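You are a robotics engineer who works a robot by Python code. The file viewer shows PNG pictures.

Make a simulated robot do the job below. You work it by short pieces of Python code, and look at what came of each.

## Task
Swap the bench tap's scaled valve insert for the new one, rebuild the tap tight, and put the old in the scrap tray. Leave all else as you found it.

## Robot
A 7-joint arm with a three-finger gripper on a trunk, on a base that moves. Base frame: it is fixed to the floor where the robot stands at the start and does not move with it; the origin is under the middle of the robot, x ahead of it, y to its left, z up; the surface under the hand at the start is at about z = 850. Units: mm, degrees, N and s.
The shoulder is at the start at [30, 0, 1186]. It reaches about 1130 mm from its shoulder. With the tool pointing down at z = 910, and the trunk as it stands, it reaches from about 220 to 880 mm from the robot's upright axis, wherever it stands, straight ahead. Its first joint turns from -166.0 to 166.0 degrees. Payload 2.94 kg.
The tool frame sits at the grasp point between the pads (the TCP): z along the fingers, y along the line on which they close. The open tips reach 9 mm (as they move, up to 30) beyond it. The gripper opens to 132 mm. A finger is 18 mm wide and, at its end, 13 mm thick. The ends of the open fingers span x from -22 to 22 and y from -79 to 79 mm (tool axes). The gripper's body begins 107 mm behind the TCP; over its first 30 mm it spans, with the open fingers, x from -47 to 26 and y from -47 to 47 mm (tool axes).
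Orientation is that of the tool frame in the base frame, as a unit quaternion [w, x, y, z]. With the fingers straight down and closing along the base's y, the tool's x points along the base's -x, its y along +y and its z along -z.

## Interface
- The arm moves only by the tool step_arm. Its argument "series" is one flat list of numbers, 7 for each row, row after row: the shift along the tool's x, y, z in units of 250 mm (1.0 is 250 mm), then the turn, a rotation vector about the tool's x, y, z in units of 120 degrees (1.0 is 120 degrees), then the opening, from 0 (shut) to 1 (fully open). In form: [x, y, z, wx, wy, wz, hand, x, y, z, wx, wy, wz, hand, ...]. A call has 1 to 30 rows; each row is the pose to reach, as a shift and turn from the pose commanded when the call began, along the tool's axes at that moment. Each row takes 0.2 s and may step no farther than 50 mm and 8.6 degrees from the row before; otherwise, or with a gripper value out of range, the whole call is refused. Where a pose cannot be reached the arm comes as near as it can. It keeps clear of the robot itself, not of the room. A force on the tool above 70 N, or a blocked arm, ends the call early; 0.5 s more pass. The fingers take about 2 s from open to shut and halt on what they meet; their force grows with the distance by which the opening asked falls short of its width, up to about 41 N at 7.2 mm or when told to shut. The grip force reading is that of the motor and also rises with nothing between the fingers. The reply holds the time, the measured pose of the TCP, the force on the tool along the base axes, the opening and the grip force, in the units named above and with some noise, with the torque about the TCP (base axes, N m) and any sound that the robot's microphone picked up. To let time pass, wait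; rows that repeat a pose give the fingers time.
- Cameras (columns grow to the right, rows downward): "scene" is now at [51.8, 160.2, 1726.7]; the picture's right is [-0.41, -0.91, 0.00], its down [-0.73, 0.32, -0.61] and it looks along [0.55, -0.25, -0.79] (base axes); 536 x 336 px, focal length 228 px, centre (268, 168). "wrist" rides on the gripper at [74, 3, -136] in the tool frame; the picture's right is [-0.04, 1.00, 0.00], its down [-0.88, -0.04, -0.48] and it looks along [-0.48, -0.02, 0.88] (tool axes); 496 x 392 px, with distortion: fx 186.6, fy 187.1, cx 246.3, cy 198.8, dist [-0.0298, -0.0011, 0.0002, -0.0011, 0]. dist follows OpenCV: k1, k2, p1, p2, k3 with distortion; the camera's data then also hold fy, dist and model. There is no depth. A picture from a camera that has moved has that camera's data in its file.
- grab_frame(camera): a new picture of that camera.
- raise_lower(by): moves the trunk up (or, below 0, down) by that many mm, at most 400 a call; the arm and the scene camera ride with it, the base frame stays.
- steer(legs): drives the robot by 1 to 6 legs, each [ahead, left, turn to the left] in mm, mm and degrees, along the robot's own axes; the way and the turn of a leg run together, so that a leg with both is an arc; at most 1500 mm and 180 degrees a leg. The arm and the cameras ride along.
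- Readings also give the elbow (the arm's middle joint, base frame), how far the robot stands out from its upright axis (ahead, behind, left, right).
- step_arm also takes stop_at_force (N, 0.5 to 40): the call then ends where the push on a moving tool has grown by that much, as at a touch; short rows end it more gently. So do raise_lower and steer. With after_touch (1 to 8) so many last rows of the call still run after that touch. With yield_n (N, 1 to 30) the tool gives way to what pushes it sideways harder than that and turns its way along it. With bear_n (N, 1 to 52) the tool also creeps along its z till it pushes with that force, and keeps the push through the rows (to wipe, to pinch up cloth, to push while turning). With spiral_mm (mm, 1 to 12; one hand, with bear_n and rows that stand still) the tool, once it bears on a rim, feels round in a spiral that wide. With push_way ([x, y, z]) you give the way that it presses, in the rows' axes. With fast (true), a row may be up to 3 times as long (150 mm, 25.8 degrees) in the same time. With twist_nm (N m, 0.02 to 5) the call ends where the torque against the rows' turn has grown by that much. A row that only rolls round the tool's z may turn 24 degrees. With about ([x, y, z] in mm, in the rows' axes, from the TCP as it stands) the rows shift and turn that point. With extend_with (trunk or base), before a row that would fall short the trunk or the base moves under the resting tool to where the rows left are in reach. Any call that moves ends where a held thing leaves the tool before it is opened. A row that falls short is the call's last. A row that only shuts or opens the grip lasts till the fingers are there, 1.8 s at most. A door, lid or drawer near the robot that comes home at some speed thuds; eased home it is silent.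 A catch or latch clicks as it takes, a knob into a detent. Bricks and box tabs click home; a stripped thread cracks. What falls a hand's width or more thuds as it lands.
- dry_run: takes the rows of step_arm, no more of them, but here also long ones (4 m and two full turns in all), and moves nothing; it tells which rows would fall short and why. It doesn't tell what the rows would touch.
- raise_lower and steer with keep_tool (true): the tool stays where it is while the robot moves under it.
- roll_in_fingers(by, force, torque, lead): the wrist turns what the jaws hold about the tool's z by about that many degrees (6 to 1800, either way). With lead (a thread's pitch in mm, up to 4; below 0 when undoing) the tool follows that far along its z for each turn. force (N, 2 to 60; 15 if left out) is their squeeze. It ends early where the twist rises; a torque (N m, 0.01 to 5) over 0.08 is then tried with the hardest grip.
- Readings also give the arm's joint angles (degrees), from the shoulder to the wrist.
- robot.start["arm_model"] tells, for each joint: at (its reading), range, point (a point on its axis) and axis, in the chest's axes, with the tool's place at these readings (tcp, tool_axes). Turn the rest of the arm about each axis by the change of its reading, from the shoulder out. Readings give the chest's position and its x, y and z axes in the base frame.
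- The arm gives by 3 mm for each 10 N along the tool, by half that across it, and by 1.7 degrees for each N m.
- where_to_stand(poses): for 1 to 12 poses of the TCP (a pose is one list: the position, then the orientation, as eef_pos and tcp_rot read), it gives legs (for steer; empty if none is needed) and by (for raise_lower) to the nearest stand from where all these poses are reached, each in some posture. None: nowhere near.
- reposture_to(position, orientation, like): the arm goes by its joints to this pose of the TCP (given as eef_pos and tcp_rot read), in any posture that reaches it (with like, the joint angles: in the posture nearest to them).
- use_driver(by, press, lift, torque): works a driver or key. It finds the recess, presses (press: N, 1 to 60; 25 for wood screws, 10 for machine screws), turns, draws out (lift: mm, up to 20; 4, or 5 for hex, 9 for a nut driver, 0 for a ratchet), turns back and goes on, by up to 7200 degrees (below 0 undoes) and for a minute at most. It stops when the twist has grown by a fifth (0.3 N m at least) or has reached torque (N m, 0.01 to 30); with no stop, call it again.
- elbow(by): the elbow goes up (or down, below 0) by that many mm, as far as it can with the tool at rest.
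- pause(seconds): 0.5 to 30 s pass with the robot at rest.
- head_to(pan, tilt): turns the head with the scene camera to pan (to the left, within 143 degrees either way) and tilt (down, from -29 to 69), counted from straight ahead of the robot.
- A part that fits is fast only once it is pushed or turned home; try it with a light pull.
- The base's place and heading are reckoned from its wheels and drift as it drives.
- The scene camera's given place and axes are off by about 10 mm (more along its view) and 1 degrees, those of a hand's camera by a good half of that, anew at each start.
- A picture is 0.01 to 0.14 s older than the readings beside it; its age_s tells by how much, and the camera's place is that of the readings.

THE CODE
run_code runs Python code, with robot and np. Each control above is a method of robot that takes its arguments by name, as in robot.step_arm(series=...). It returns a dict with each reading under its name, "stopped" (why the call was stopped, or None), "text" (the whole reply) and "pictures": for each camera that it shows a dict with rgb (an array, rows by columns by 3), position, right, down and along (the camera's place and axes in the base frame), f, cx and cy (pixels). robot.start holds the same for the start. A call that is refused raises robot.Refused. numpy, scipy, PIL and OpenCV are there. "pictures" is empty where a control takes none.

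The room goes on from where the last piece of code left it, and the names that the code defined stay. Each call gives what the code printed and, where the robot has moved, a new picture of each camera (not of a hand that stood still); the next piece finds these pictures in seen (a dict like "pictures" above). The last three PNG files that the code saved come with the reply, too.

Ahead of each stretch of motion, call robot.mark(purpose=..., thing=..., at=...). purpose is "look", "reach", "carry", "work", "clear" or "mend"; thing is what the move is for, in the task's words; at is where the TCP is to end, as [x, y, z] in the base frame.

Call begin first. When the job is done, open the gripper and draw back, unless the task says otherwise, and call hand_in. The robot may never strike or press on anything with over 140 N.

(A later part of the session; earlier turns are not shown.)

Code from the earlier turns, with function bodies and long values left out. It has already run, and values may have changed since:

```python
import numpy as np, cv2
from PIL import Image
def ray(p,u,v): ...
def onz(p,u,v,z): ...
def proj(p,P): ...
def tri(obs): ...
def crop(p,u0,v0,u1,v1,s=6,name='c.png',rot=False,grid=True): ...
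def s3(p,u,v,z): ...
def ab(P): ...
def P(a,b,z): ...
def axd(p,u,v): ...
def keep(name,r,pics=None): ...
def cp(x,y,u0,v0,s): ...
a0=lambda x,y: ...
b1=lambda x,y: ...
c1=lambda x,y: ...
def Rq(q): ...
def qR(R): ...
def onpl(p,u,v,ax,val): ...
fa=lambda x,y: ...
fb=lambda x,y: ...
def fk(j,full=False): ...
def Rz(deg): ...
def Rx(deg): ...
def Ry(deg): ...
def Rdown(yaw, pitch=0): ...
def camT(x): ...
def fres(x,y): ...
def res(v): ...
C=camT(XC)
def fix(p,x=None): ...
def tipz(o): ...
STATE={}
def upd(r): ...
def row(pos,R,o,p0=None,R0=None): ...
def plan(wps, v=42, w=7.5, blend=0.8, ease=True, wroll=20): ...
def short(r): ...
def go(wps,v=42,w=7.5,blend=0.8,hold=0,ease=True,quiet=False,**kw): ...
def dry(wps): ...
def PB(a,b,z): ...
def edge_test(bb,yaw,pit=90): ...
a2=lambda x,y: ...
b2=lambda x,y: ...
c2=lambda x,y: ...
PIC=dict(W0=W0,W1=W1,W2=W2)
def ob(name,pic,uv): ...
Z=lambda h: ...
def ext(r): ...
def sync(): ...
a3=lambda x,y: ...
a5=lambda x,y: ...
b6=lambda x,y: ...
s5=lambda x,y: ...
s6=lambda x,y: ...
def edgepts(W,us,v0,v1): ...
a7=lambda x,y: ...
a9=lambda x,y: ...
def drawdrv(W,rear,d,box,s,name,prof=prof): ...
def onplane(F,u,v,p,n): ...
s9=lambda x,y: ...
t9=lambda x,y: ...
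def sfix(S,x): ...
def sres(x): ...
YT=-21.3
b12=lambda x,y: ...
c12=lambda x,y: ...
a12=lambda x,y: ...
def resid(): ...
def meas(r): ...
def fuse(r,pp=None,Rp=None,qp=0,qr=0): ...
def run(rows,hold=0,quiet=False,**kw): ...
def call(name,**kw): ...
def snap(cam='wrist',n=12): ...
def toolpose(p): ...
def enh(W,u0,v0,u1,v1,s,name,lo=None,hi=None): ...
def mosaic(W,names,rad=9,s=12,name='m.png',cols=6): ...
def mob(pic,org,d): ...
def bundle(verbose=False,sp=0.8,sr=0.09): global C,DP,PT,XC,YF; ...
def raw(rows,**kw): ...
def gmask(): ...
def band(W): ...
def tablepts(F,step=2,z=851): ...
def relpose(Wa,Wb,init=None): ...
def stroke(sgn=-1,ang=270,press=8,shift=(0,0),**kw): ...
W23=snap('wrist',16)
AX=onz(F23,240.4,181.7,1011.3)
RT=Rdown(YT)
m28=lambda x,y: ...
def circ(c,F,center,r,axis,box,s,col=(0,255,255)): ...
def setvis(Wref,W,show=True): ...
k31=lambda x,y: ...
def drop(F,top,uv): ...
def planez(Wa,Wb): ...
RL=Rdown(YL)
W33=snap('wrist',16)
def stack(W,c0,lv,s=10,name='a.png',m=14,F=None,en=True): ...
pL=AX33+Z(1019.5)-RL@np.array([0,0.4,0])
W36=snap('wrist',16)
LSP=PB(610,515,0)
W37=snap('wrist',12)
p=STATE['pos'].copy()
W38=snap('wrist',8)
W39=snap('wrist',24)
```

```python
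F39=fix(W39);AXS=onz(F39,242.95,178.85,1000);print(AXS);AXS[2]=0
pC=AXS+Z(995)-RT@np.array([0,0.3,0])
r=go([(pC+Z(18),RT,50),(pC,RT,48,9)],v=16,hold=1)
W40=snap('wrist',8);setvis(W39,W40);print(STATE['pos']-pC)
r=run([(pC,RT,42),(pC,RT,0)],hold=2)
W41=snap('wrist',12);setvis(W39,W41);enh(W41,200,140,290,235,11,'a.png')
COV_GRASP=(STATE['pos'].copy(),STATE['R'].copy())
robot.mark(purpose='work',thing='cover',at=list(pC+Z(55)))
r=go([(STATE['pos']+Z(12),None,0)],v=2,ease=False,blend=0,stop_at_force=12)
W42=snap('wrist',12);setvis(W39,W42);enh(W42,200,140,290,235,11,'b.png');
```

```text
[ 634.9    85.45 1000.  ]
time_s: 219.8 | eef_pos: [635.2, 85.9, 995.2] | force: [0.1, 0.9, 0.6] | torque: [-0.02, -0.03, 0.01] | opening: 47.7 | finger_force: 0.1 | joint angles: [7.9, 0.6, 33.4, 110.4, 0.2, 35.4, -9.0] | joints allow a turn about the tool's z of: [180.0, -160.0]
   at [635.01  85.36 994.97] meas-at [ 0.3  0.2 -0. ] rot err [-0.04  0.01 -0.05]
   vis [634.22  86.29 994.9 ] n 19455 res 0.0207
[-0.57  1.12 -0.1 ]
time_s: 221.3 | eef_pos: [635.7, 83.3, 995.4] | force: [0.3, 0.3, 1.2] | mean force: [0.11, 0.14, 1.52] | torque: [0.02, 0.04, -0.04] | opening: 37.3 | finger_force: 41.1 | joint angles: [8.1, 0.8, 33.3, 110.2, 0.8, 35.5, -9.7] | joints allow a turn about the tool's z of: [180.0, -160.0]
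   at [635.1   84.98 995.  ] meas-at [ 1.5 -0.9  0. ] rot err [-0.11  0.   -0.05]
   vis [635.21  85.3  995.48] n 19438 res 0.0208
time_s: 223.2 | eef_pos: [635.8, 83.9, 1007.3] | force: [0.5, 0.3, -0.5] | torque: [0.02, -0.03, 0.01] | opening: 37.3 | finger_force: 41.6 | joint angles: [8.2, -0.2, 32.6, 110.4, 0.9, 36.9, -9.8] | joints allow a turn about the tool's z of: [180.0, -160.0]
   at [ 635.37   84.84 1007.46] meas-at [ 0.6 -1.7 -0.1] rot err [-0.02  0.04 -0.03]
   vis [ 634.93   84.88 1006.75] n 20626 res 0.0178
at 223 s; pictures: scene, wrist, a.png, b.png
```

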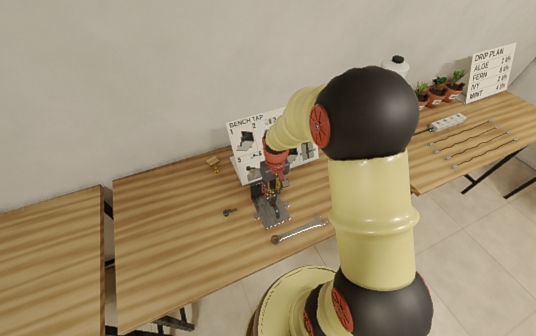

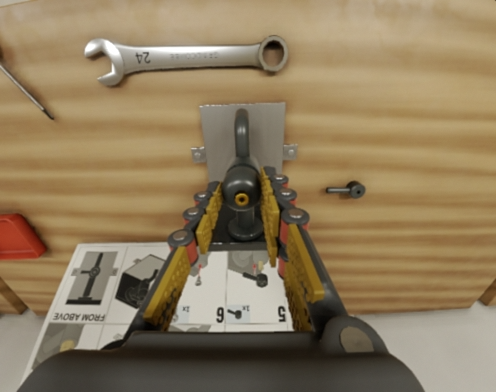

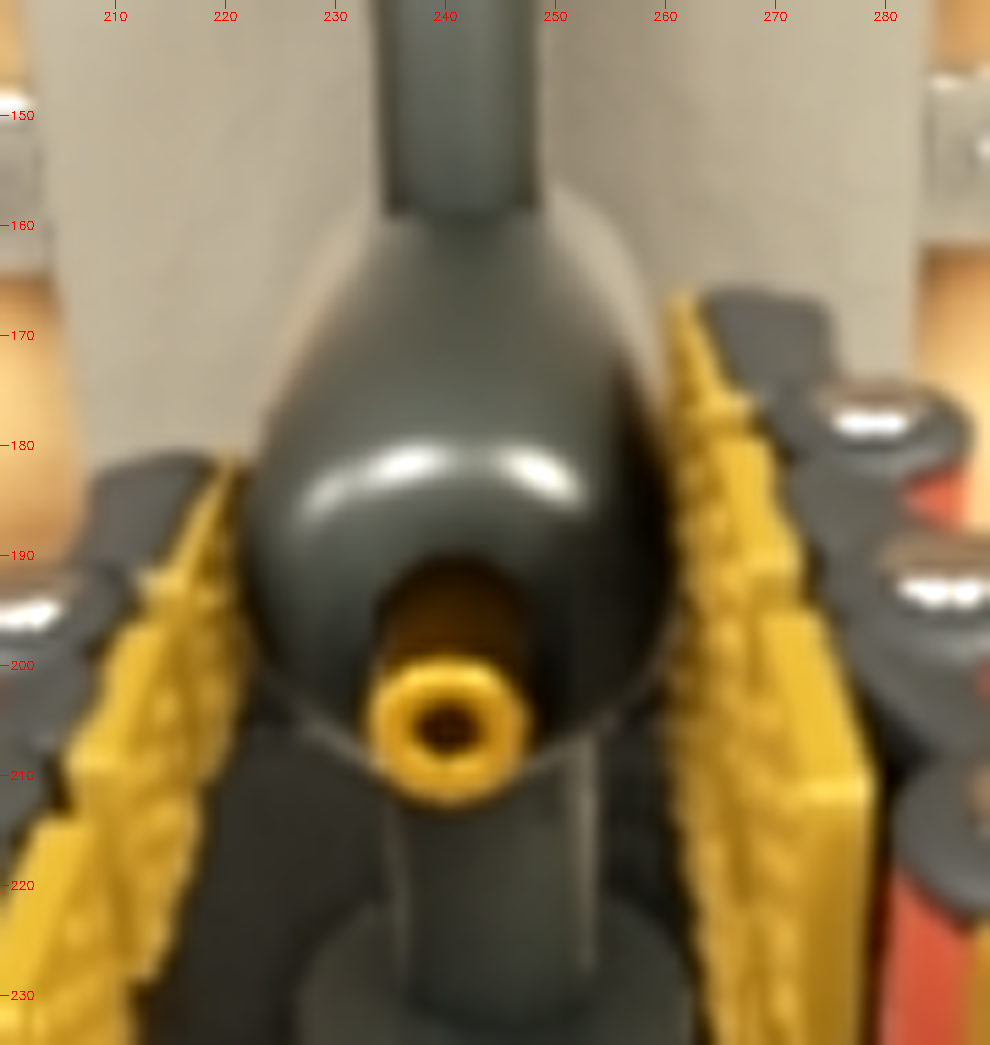

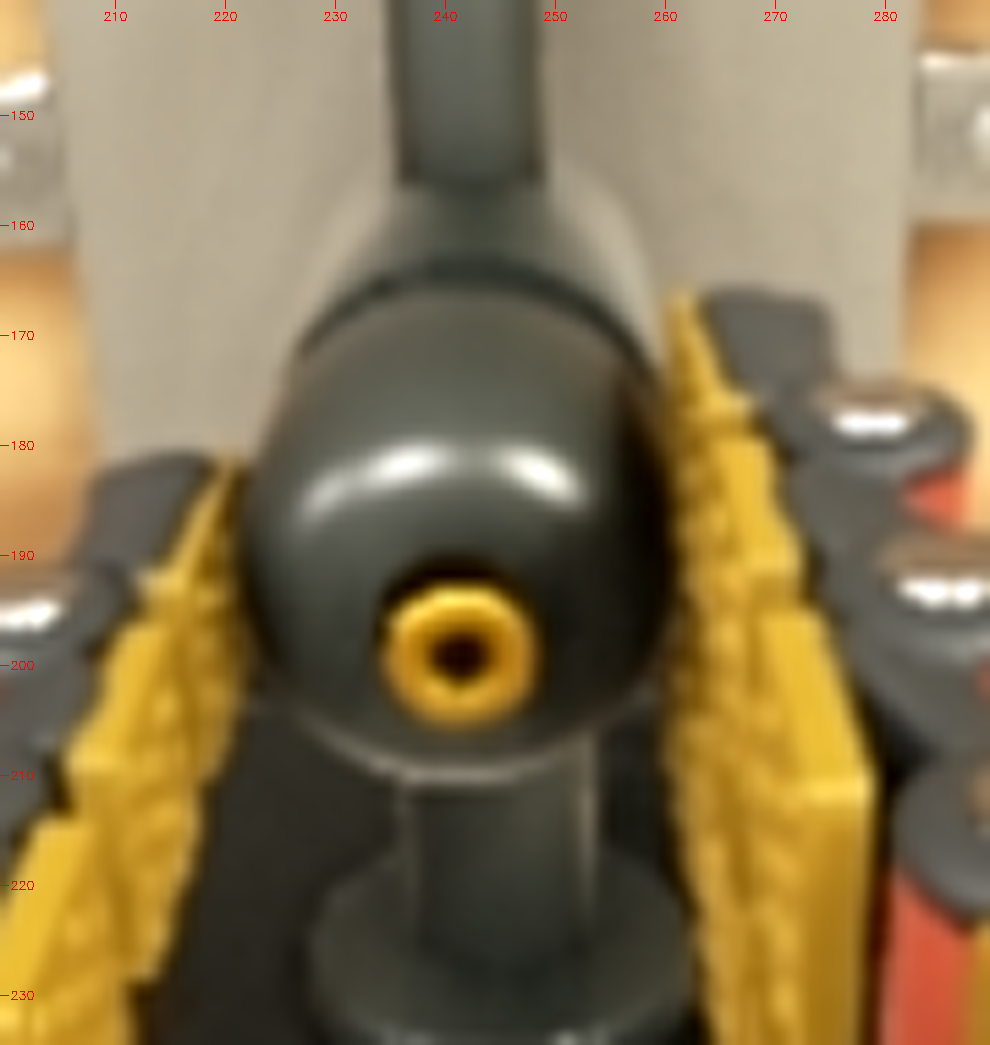

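```python
cb_=onpl(C,241.7,165.8,0,18.4);print('cover bottom in tool',cb_, 'spindle top',tri([(fix(W41),240.2,205.7),(F39,242.95,178.85),(fix(W42),241.3,199.0)]))
CZ=cb_[2];CSP=PB(505,505,0)
robot.mark(purpose='carry',thing='cover',at=list(CSP+Z(850+CZ)))
p=STATE['pos'].copy()
r=go([(np.r_[p[:2],1003+CZ],RT,0,10),(np.r_[p[:2],1016+CZ],RT,0,14),(PB(530,430,1012+CZ),RT),(CSP+Z(900+CZ),RT),(CSP+Z(858+CZ),RT,0,18)])
r=go([(CSP+Z(843+CZ),RT)],v=2,ease=False,blend=0,stop_at_force=2.5)
W43=snap('wrist',12);enh(W43,200,140,290,235,11,'b.png');crop(W43,0,100,160,260,6,'a.png')
```

```text
cover bottom in tool [18.4   0.51 40.07] spindle top (array([634.9 ,  85.43, 999.97]), array([0., 0., 0.]))
time_s: 226.5 | eef_pos: [664.3, 265.4, 897.3] | force: [-1.0, -1.2, 0.3] | torque: [0.0, -0.01, -0.02] | opening: 37.3 | finger_force: 41.2 | joint angles: [-16.7, 6.0, 41.0, 110.9, 0.2, 22.2, 16.1] | joints allow a turn about the tool's z of: [150.0, -180.0]
   at [663.58 266.46 897.82] meas-at [ 0.2 -0.2 -0. ] rot err [0.11 0.18 0.21]
time_s: 228.9 | eef_pos: [661.3, 268.4, 882.7] | force: [-0.6, 0.2, 0.4] | torque: [0.0, -0.03, 0.03] | opening: 37.3 | finger_force: 40.5 | joint angles: [-16.9, 7.4, 42.1, 110.4, 0.7, 20.2, 15.4] | joints allow a turn about the tool's z of: [150.0, -180.0] | stopped in row 8: the force on the tool changed by as much as was asked; the commanded pose now lies on the row's line, as far along as the tool got
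   at [662.06 268.28 882.58] meas-at [-0.1  0.8  0.1] rot err [-0.03  0.15  0.02]
at 229 s; pictures: scene, wrist, b.png, a.png
```

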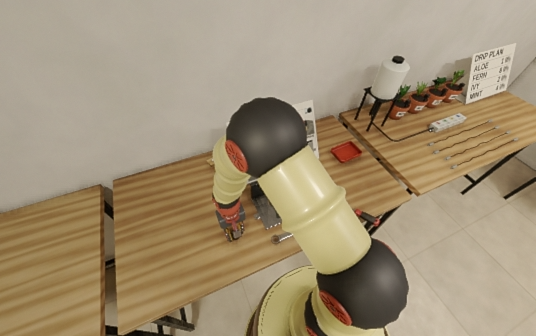

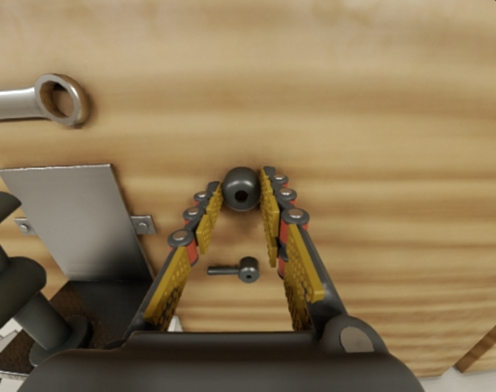

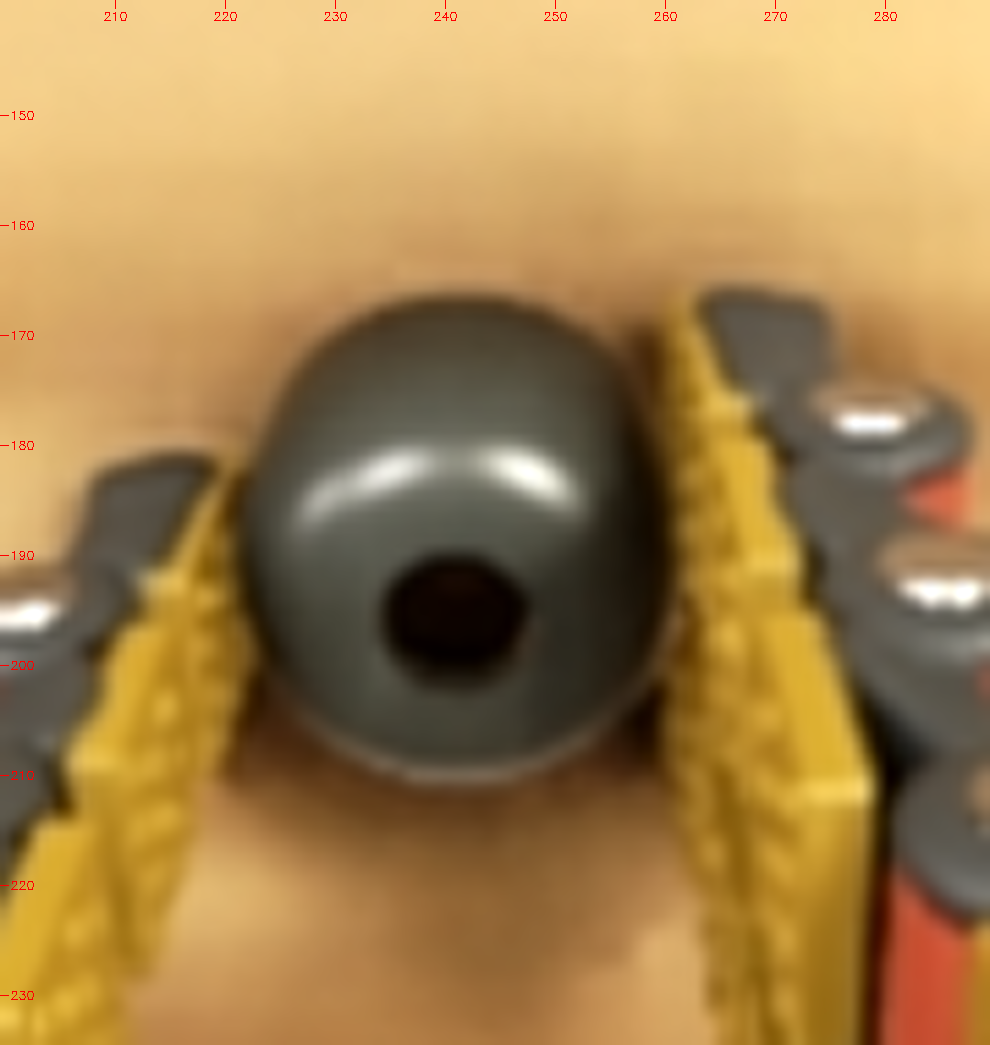

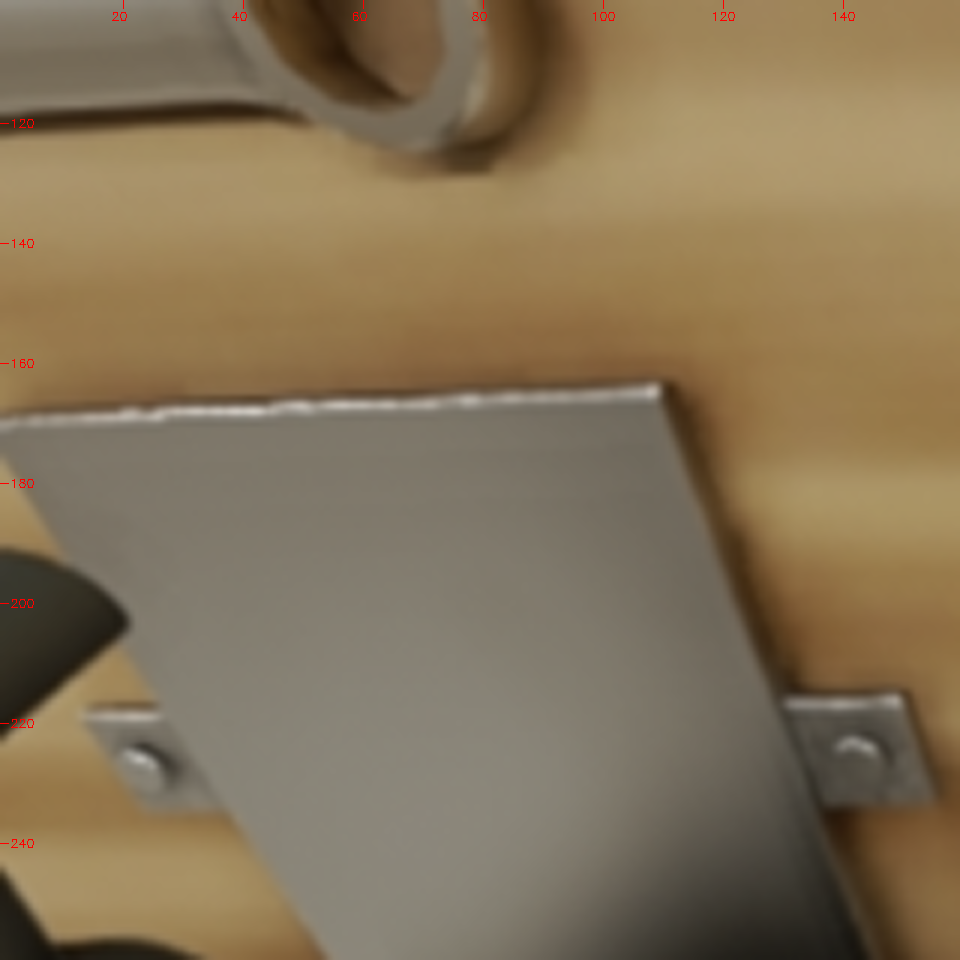

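```python
COV_PLACE=(STATE['pos'].copy(),STATE['R'].copy());p=STATE['pos'].copy()
robot.mark(purpose='clear',thing='cover',at=list(p+Z(40)))
r=run([(p,STATE['R'],48)],quiet=True)
W44=snap('wrist',8)
YS=YT-90;RS=Rdown(YS)
robot.mark(purpose='reach',thing='spanner',at=list(PB(429,248,881)))
r=go([(p+Z(35),RT,48,14),(PB(490,470,1020),Rdown(-45),46),(PB(495,370,1052),Rdown(-85),44),(PB(520,255,1030),RS,42)],w=8,hold=1)
W45=snap('wrist',24);PIC['W45']=W45;u,v=proj(fix(W45),AXS+Z(975));print(u,v);enh(W45,u-30,v-30,u+30,v+30,17,'a.png');crop(W43,15,60,105,135,11,'b.png')
```

```text
time_s: 233.5 | eef_pos: [576.8, 31.5, 1030.0] | force: [0.0, -0.1, 0.2] | torque: [-0.03, 0.04, -0.01] | opening: 45.5 | finger_force: 0.1 | joint angles: [18.3, -4.0, 31.7, 112.9, 0.1, 39.3, 71.0] | joints allow a turn about the tool's z of: [100.0, -240.0]
   at [ 576.23   32.1  1029.86] meas-at [-0.1  0.  -0. ] rot err [0.06 0.05 0.09]
278.28599569833654 102.9120793163197
at 233 s; pictures: scene, wrist, a.png, b.png
```

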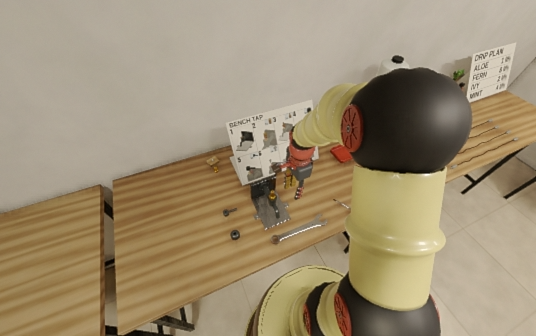

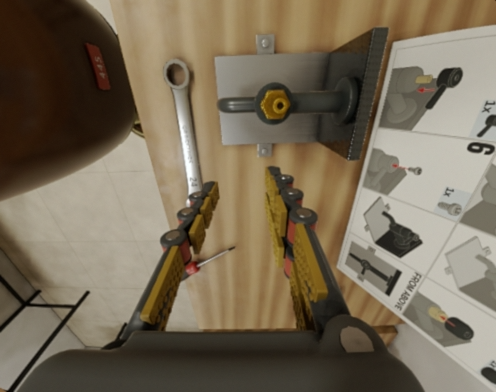

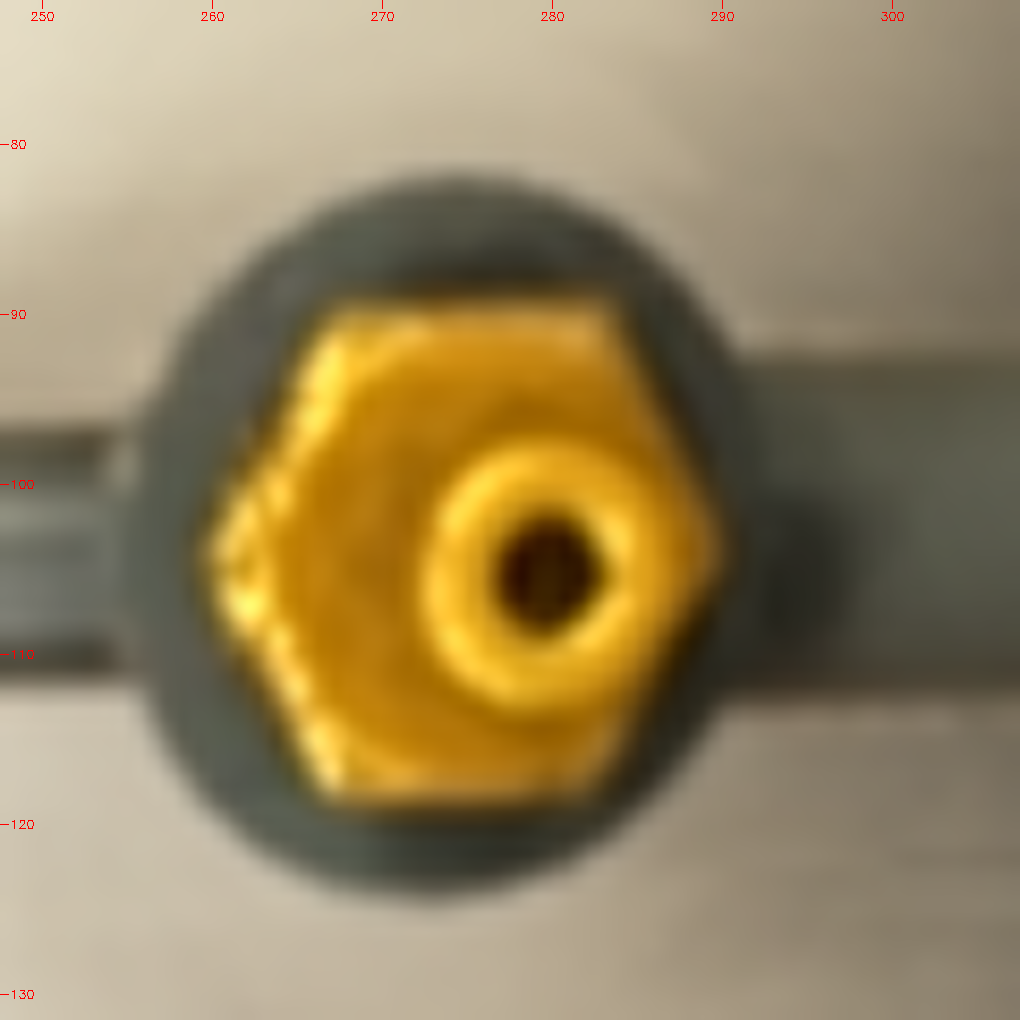

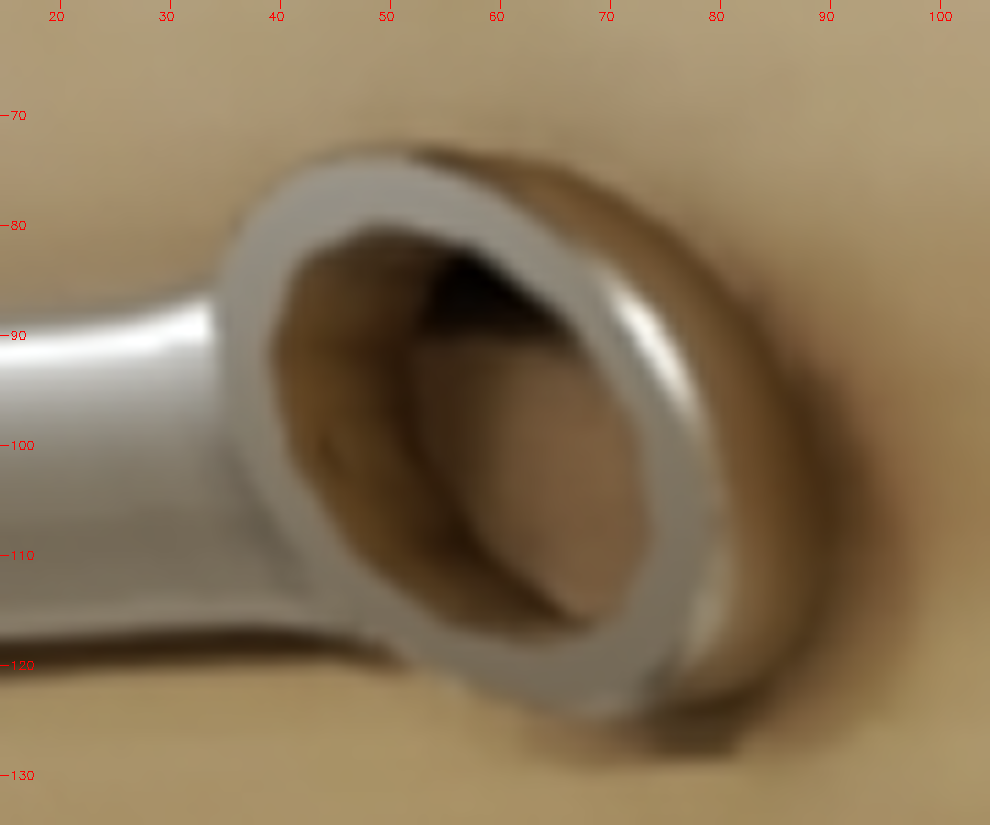

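```python
def ortho(W,c0,z,half=(30,30),s=12,name='a.png',yaw=None,gamma=1,save=True,F=None):
    F=F or fix(W);yaw=-23 if yaw is None else yaw;ea=Rz(yaw)@[1.,0,0];eb=Rz(yaw)@[0,1.,0]
    ii,jj=np.mgrid[-half[0]*s:half[0]*s,-half[1]*s:half[1]*s];X=np.r_[c0[:2],z]-ii[...,None]/s*ea-jj[...,None]/s*eb
    uv=proj(F,X.reshape(-1,3)).reshape(ii.shape+(2,)).astype(np.float32);im=cv2.remap(W['f32'].astype(np.float32),uv[...,0],uv[...,1],cv2.INTER_CUBIC)
    im=(np.clip(im/255,0,1)**gamma*255).astype(np.uint8)
    if save: Image.fromarray(im).save(name)
    return im
ims=[ortho(w,PT['ring'],860,(26,26),10,save=False) for w in (W43,W41,W42)]
ims2=[ortho(w,PB(430,150,0),858,(39,39),10,save=False) for w in (W41,W42)]
Image.fromarray(np.vstack([np.hstack(ims),np.hstack(ims2)])).save('a.png')
```

```text
at 233 s; pictures: a.png
```

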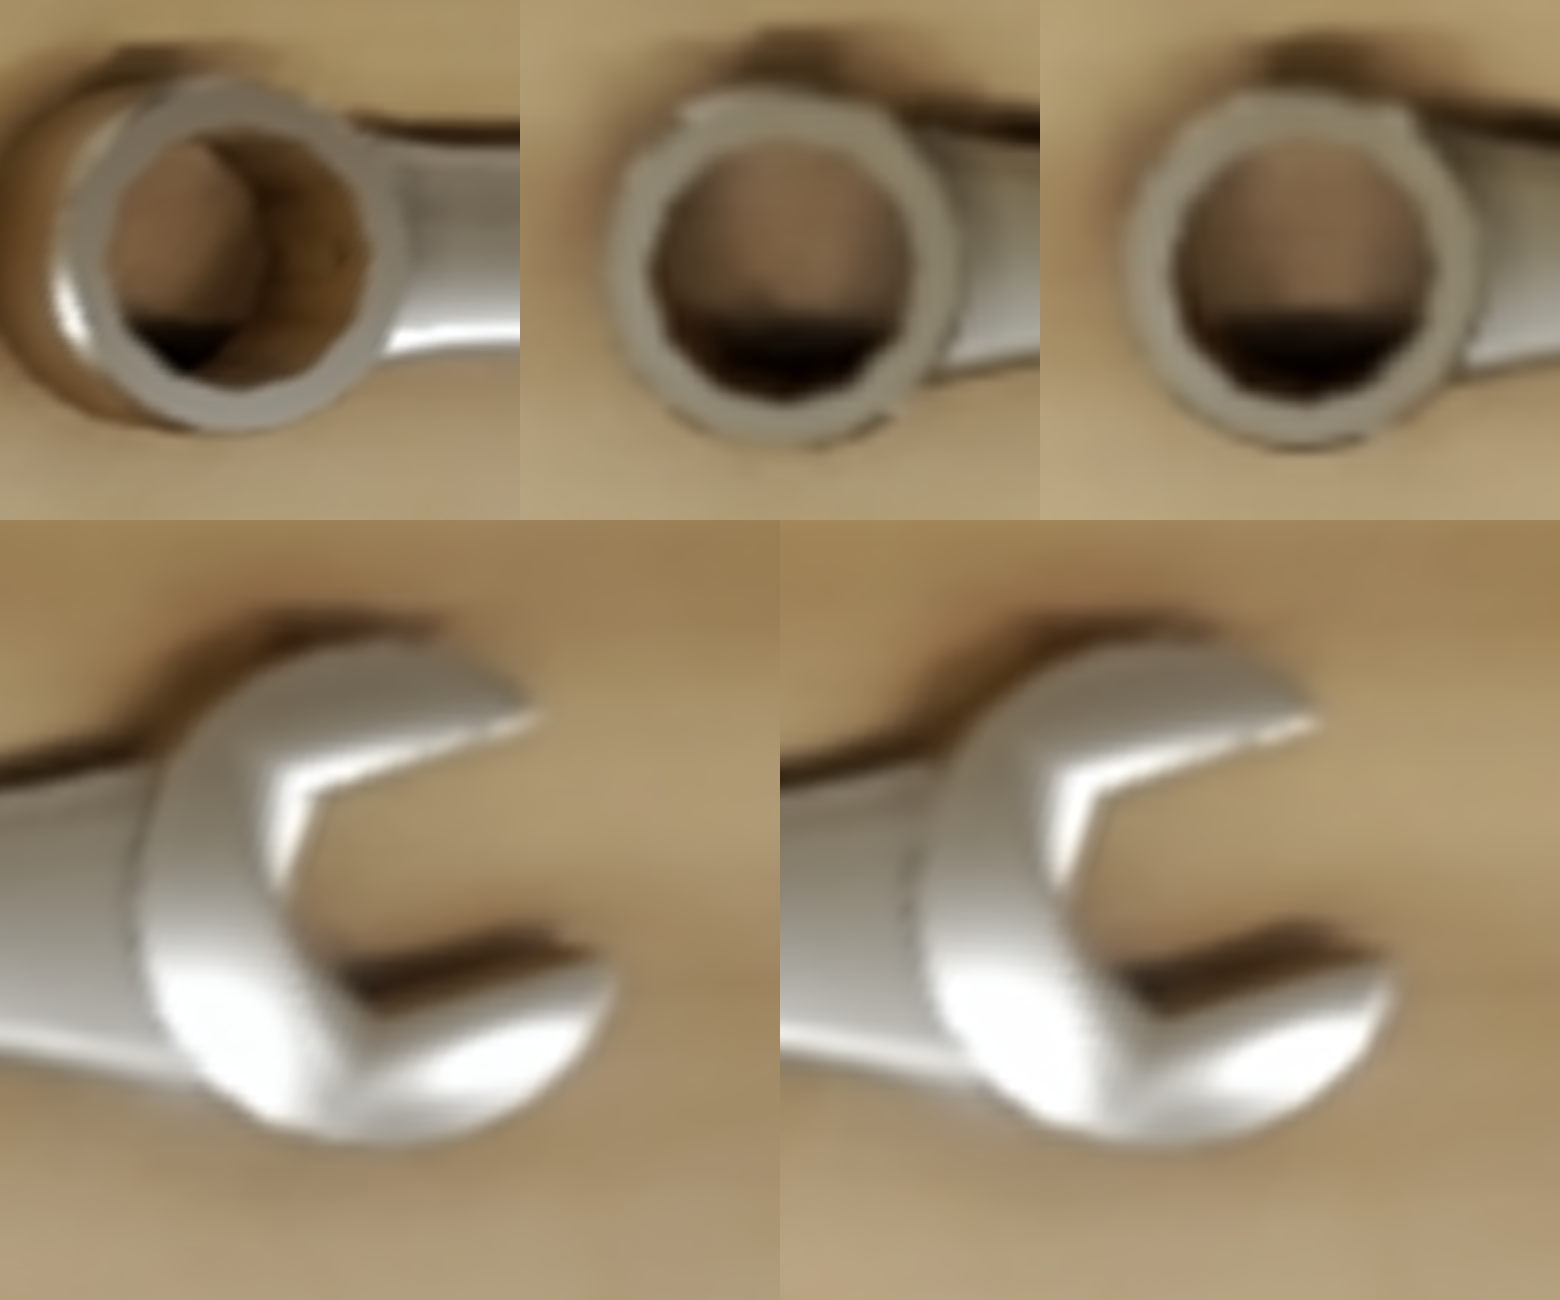

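```python
h45=lambda x,y:cp(x,y,248,72,17)
F45=fix(W45);top45=onz(F45,*h45(549,577),1000);print('spindle',top45,top45-AXS)
HC=[(203,556),(335,297),(613,294),(724,545),(592,800),(322,805)]
for z in(965,970,975):
    Q=np.array([onz(F45,*h45(*c),z) for c in HC]);c0=Q.mean(0);an=np.degrees(np.arctan2(*(Q-c0)[:,[1,0]].T))
    print(z,c0-top45,np.linalg.norm(Q-c0,axis=1).round(1),((an+50)%60-50).round(1))
for z in(955,960,965):
    Q=np.array([onz(F45,*h45(*c),z) for c in[(460,172),(425,908),(115,560),(765,480)]]);print(z,np.linalg.norm(Q-np.r_[top45[:2],z],axis=1).round(1))
JC=PB(433.4,146.9,0);sd=(PT['ring']*[1,1,0]-JC);sd/=np.linalg.norm(sd);YSP=np.degrees(np.arctan2(sd[1],sd[0]));print(YSP)
gs=JC+110*sd;RSP=Rdown(YSP)
r=go([(PB(480,255,1010),Rdown(-40),42),(gs+Z(960),Rdown(YSP-25),42),(gs+Z(915),RSP,42)],w=8.2,hold=1)
W46=snap('wrist',24);PIC['W46']=W46;crop(W46,180,0,310,200,5,'a.png');u,v=proj(fix(W46),AXS+Z(975));print(u,v)
```

```text
spindle [ 632.28   84.9  1000.  ] [  -2.62   -0.55 1000.  ]
965 [  0.56   0.19 -35.  ] [14.6 14.8 14.6 14.4 15.1 15. ] [-22.7 -21.4 -22.7 -21.  -20.6 -22.7]
970 [  0.02   0.5  -30.  ] [14.2 14.4 14.3 14.  14.7 14.6] [-22.7 -21.4 -22.7 -21.  -20.6 -22.7]
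975 [ -0.53   0.82 -25.  ] [13.8 14.  13.9 13.7 14.3 14.2] [-22.7 -21.4 -22.7 -21.  -20.6 -22.7]
955 [19.6 19.3 18.8 19.3]
960 [19.2 18.7 18.9 18.3]
965 [18.8 18.2 19.  17.3]
68.71886839952866
time_s: 239.2 | eef_pos: [499.0, 66.7, 916.7] | force: [0.0, -0.3, -0.5] | torque: [0.0, -0.04, -0.01] | opening: 41.9 | finger_force: 0.1 | joint angles: [22.2, -3.6, 43.0, 120.8, 0.1, 19.7, -113.1] | joints allow a turn about the tool's z of: [280.0, -60.0]
   at [499.77  66.21 916.23] meas-at [ 0.2 -0.1  0.1] rot err [-0.02 -0.01  0.02]
82.55650290095983 324.13413182404645
at 239 s; pictures: scene, wrist, a.png
```

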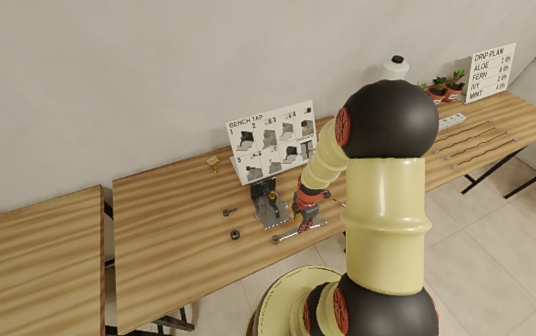

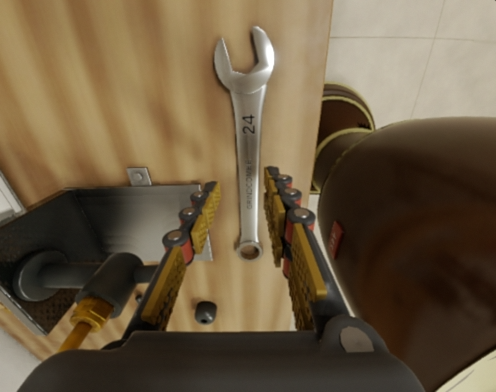

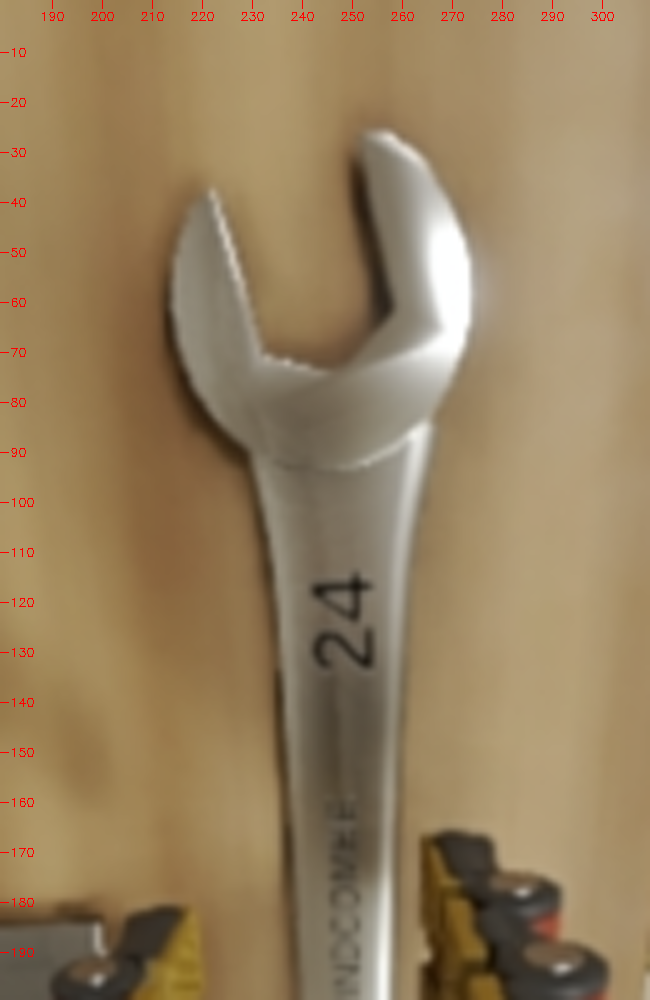

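```python
def poly(c,F,Q,box,s,col=(0,255,255),closed=True):
    Q=np.array(Q,float);Q2=np.vstack([np.linspace(Q[i],Q[(i+1)%len(Q)],6) for i in range(len(Q)-(0 if closed else 1))])
    cv2.polylines(c,[np.round(((proj(F,Q2)-box[:2]+.5)*s-.5)*8).astype(np.int32)],False,col,1,cv2.LINE_AA,3)
def hexpts(c0,z,ang,r=13.86): return np.array([np.r_[c0[:2],z]+r*(Rz(ang+60*k)@[1.,0,0]) for k in range(6)])
HEXA=-21.85
F46=fix(W46);box=(45,270,140,360);c=crop(np.clip((W46['f32']/255)**0.65*255,0,255).astype(np.uint8),*box,8,'a.png').copy();c0_=c.copy()
A69=np.array([635.2,86.3,0])
for z in(962,972): poly(c,F46,hexpts(A69,z,HEXA),box,8)
circ(c,F46,A69+Z(961),19,[0,0,1],box,8,(255,0,0));circ(c,F46,A69+Z(1000),6,[0,0,1],box,8,(255,0,0));circ(c,F46,A69+Z(915),19,[0,0,1],box,8,(255,0,0))
Image.fromarray(np.hstack([c0_,c])).save('a.png')
im=ortho(W46,gs,858,(140,40),4,'b.png',yaw=YSP+180)
```

```text
at 239 s; pictures: a.png, b.png
```

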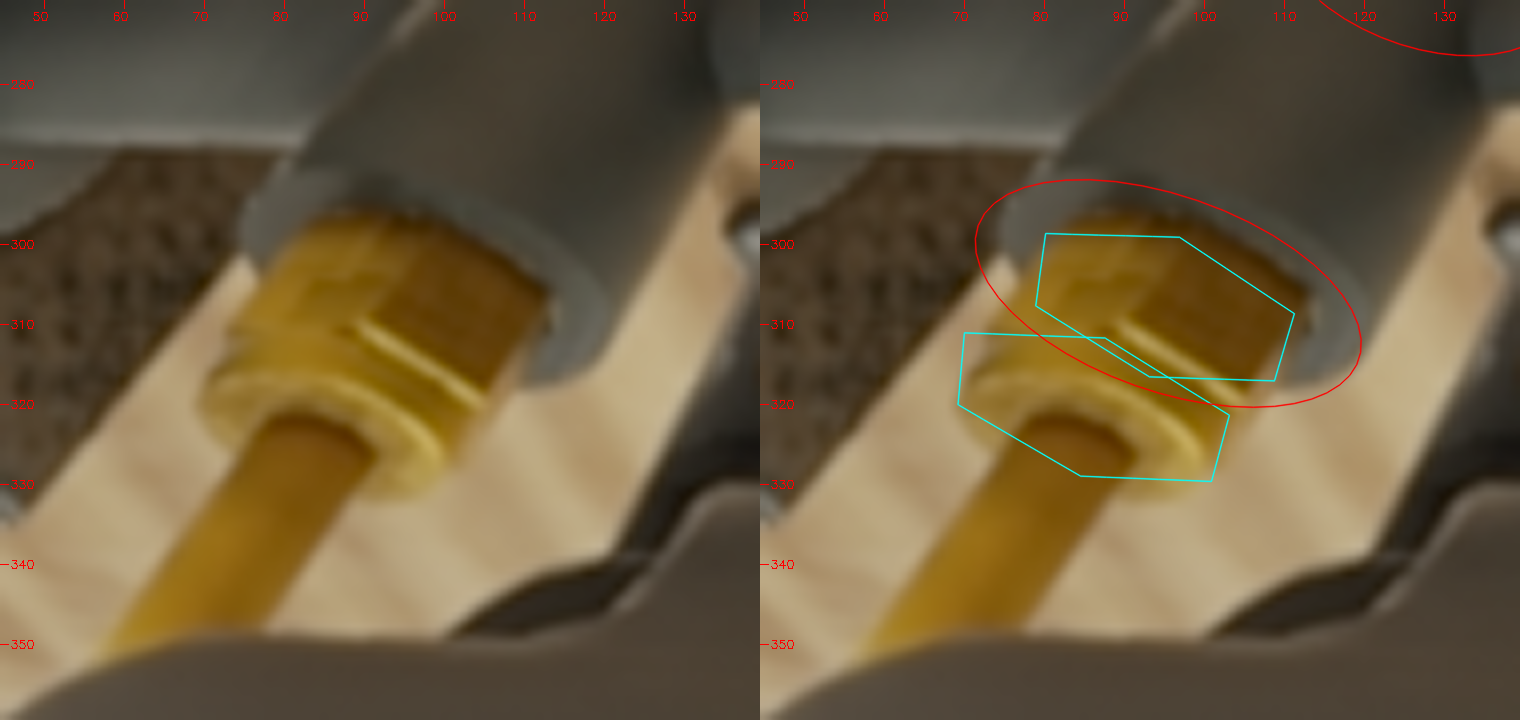

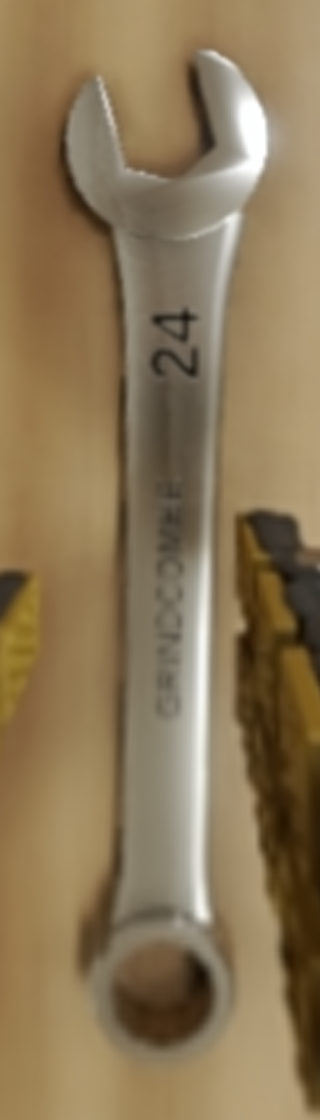

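```python
gs2=gs+RSP@np.array([0,2.0,0]);YSP2=YSP-1.2;RSP2=Rdown(YSP2)
r=go([(gs2+Z(896),RSP2,32),(gs2+Z(885),RSP2,30,7)],v=14)
r=go([(gs2+Z(874),RSP2,30)],v=1.5,ease=False,blend=0,stop_at_force=2.5)
W47=snap('wrist',12);setvis(W46,W47);print(STATE['pos']-gs2)
crop(W47,180,0,310,260,4,'a.png')
```

```text
time_s: 240.5 | eef_pos: [493.5, 70.4, 886.5] | force: [-0.2, 0.5, 0.0] | torque: [-0.01, -0.04, 0.0] | opening: 29.8 | finger_force: 0.0 | joint angles: [22.2, -1.0, 46.0, 119.9, -0.2, 14.9, -112.0] | joints allow a turn about the tool's z of: [280.0, -60.0]
   at [494.07  69.68 885.88] meas-at [-0.3  0.5  0.7] rot err [ 0.13  0.05 -0.26]
time_s: 242.2 | eef_pos: [494.1, 69.3, 880.5] | force: [0.2, -0.1, 1.0] | torque: [0.01, 0.0, 0.02] | opening: 29.8 | finger_force: 0.1 | joint angles: [22.2, -0.1, 46.5, 119.3, -0.2, 14.2, -111.5] | joints allow a turn about the tool's z of: [280.0, -60.0] | stopped in row 6: the force on the tool changed by as much as was asked; the commanded pose now lies on the row's line, as far along as the tool got
   at [494.49  69.39 879.88] meas-at [ 0.4 -0.   0. ] rot err [0.05 0.06 0.06]
   vis [495.6   69.59 879.5 ] n 9891 res 0.0236
[  1.2    0.49 879.5 ]
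at 242 s; pictures: scene, wrist, a.png
```

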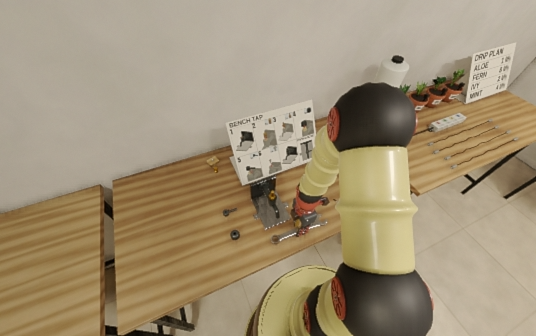

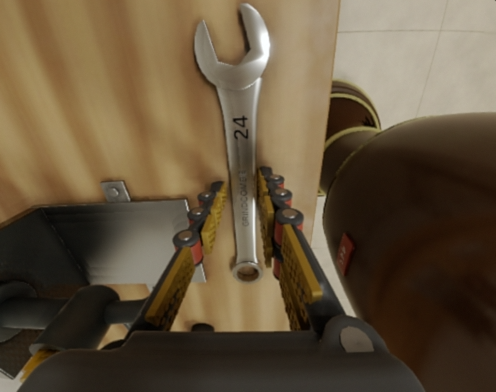

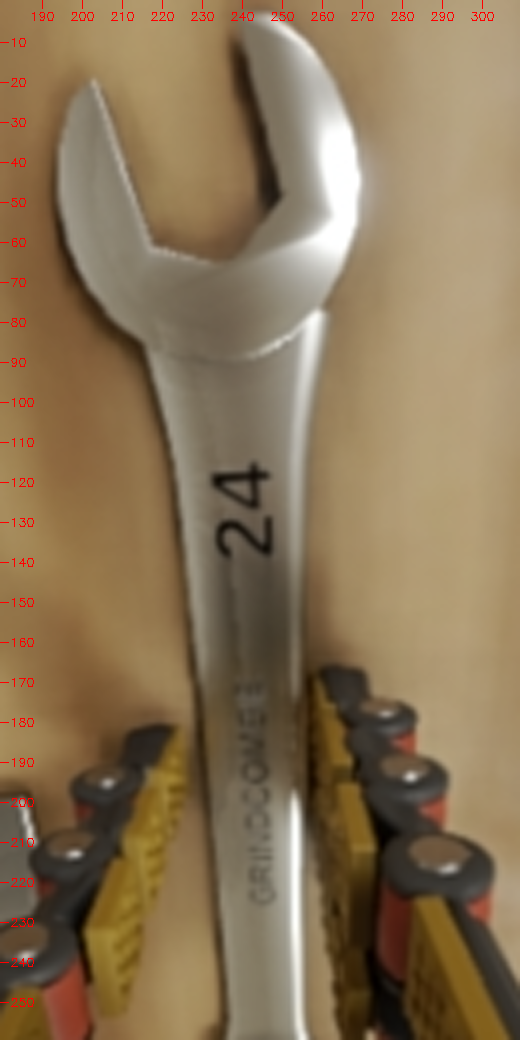

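```python
p=STATE['pos'].copy();Rg=STATE['R'].copy()
r=run([(p+Rg@[0,0.6,0],Rg,0)],hold=2)
SP_GRASP=(STATE['pos'].copy(),STATE['R'].copy())
W48=snap('wrist',16);setvis(W46,W48);SP_GRASP=(STATE['pos'].copy(),STATE['R'].copy())
def orthoT(W,c0,z,half,s,name=None,gamma=1):
    # top view in the tool frame at depth z: up=+x, right=+y
    ii,jj=np.mgrid[-half[0]*s:half[0]*s,-half[1]*s:half[1]*s];X=np.stack([c0[0]-ii/s,c0[1]+jj/s,np.full(ii.shape,z)],-1)
    uv=proj(C,X.reshape(-1,3)).reshape(ii.shape+(2,)).astype(np.float32);im=cv2.remap(W['f32'].astype(np.float32),uv[...,0],uv[...,1],cv2.INTER_CUBIC)
    im=(np.clip(im/255,0,1)**gamma*255).astype(np.uint8)
    if name: Image.fromarray(im).save(name)
    return im
orthoT(W48,(105,0),20,(30,35),14,'a.png');print(onpl(C,*(247,268),2,19))
```

```text
time_s: 243.8 | eef_pos: [493.0, 69.3, 879.3] | force: [-0.9, -0.4, -0.2] | mean force: [-0.13, 0.09, 0.24] | torque: [0.04, -0.02, 0.03] | opening: 23.7 | finger_force: 41.1 | joint angles: [22.4, -0.1, 46.5, 119.3, 0.0, 14.3, -111.8] | joints allow a turn about the tool's z of: [280.0, -60.0]
   at [494.76  69.87 879.42] meas-at [-1.4  0.2 -0.4] rot err [-0.11 -0.09  0.  ]
   vis [493.3   70.11 879.58] n 9825 res 0.0255
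[-95.55   2.14  19.  ]
at 244 s; pictures: scene, wrist, a.png
```

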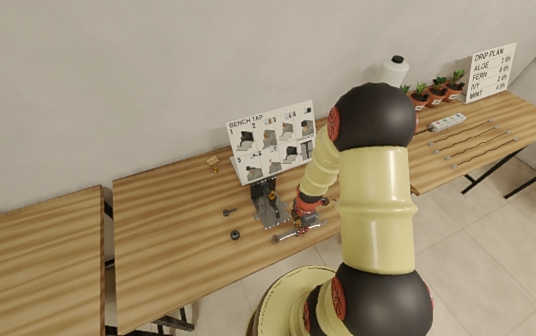

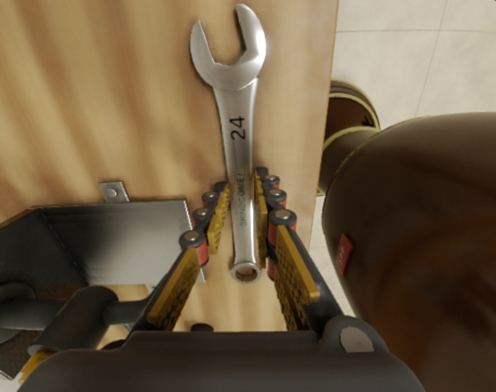

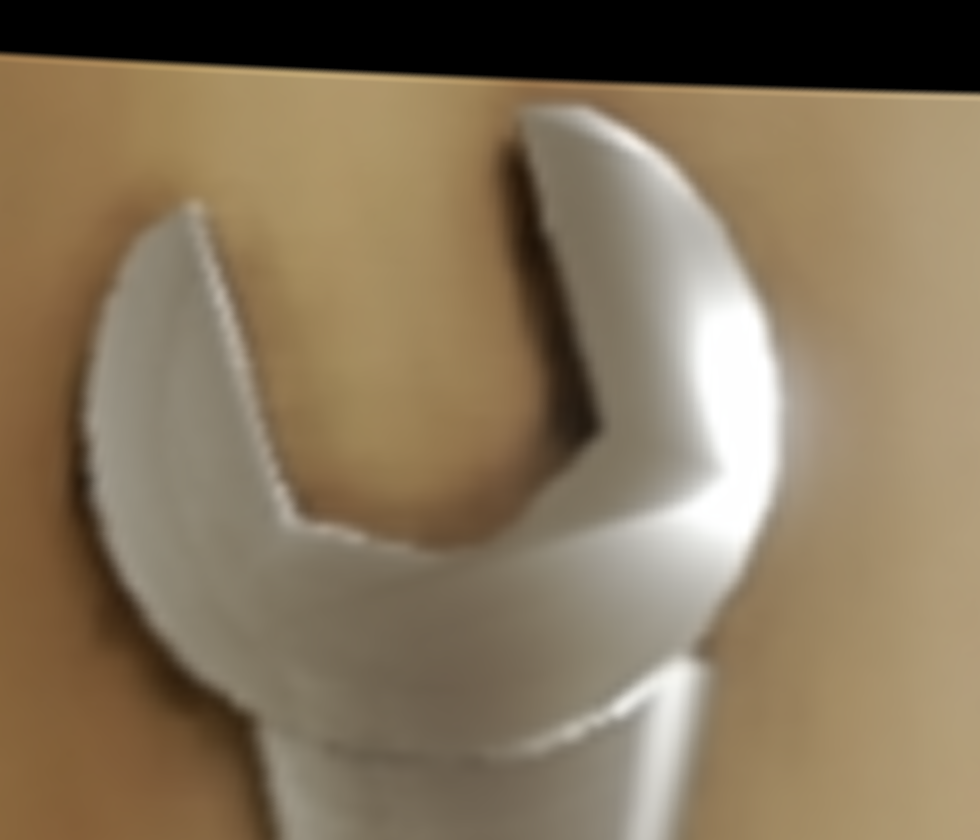

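```python
JR=np.array([102.85,-3.5,0]);JA=16.0;JD=np.array([np.cos(np.radians(JA)),-np.sin(np.radians(JA)),0]);JN=np.array([-JD[1],JD[0],0])
def sp_pose(ax,hexa,s,z,lat=0,jr=None,ja=None):
    R=Rdown(hexa-180-(JA if ja is None else ja));p=np.r_[ax[:2],0]-R@((JR if jr is None else jr)+s*JD+lat*JN);return p+Z(z),R
A69=np.array([635.2,86.4,0]);HA=HEXA-60
p1,R1=sp_pose(A69,HA,75,995);p2,R2=sp_pose(A69,HA,34,991.5)
robot.mark(purpose='carry',thing='spanner',at=list(sp_pose(A69,HA,8,991)[0]))
p=STATE['pos'].copy();STATE['cmd_open']=0
print(ab(p1),ab(p2))
r=go([(p+Z(25),None,0,12),(PB(432,300,975),Rdown(70)),(PB(450,450,998),R1),(p1,R1,0,30),(p2,R2,0,18)],v=36,hold=1)
W49=snap('wrist',24)
def showjaw(W,ax,hexa,name='a.png',zs=(971,),box=(170,0,290,100),s=9):
    F=fix(W);c=crop(W,*box,s,name).copy();c0_=c.copy()
    for z in zs: poly(c,F,hexpts(ax,z,hexa),box,s)
    circ(c,F,np.r_[ax[:2],960.5],19,[0,0,1],box,s,(255,0,0));circ(c,F,np.r_[ax[:2],1000],6,[0,0,1],box,s,(255,0,0))
    poly(c,C,[JR+24*JD-12.15*JN+[0,0,29.3],JR-12.15*JN+[0,0,29.3],JR+12.15*JN+[0,0,29.3],JR+24*JD+12.15*JN+[0,0,29.3]],box,s,(0,255,0),False)
    Image.fromarray(np.vstack([c0_,c])).save(name)
showjaw(W49,A69,HEXA,box=(160,0,290,80));x=relpose(W33,W49);print(x[0]-STATE['pos'],x[2:])
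```

```text
[481.89 490.27 995.  ] [503.1  455.18 991.5 ]
time_s: 247.1 | eef_pos: [640.4, 227.2, 990.4] | force: [-0.2, 14.6, -1.8] | torque: [0.28, 0.02, -0.02] | opening: 23.7 | finger_force: 40.8 | joint angles: [-10.1, -4.3, 35.1, 116.2, 1.0, 33.3, -95.0] | joints allow a turn about the tool's z of: [260.0, -70.0]
   at [640.31 228.25 990.17] meas-at [0. 0. 0.] rot err [-0.37 -0.31  0.01]
[ 1.01 -1.65  0.73] (1478, np.float64(0.09380500321539215))
at 247 s; pictures: scene, wrist, a.png
```

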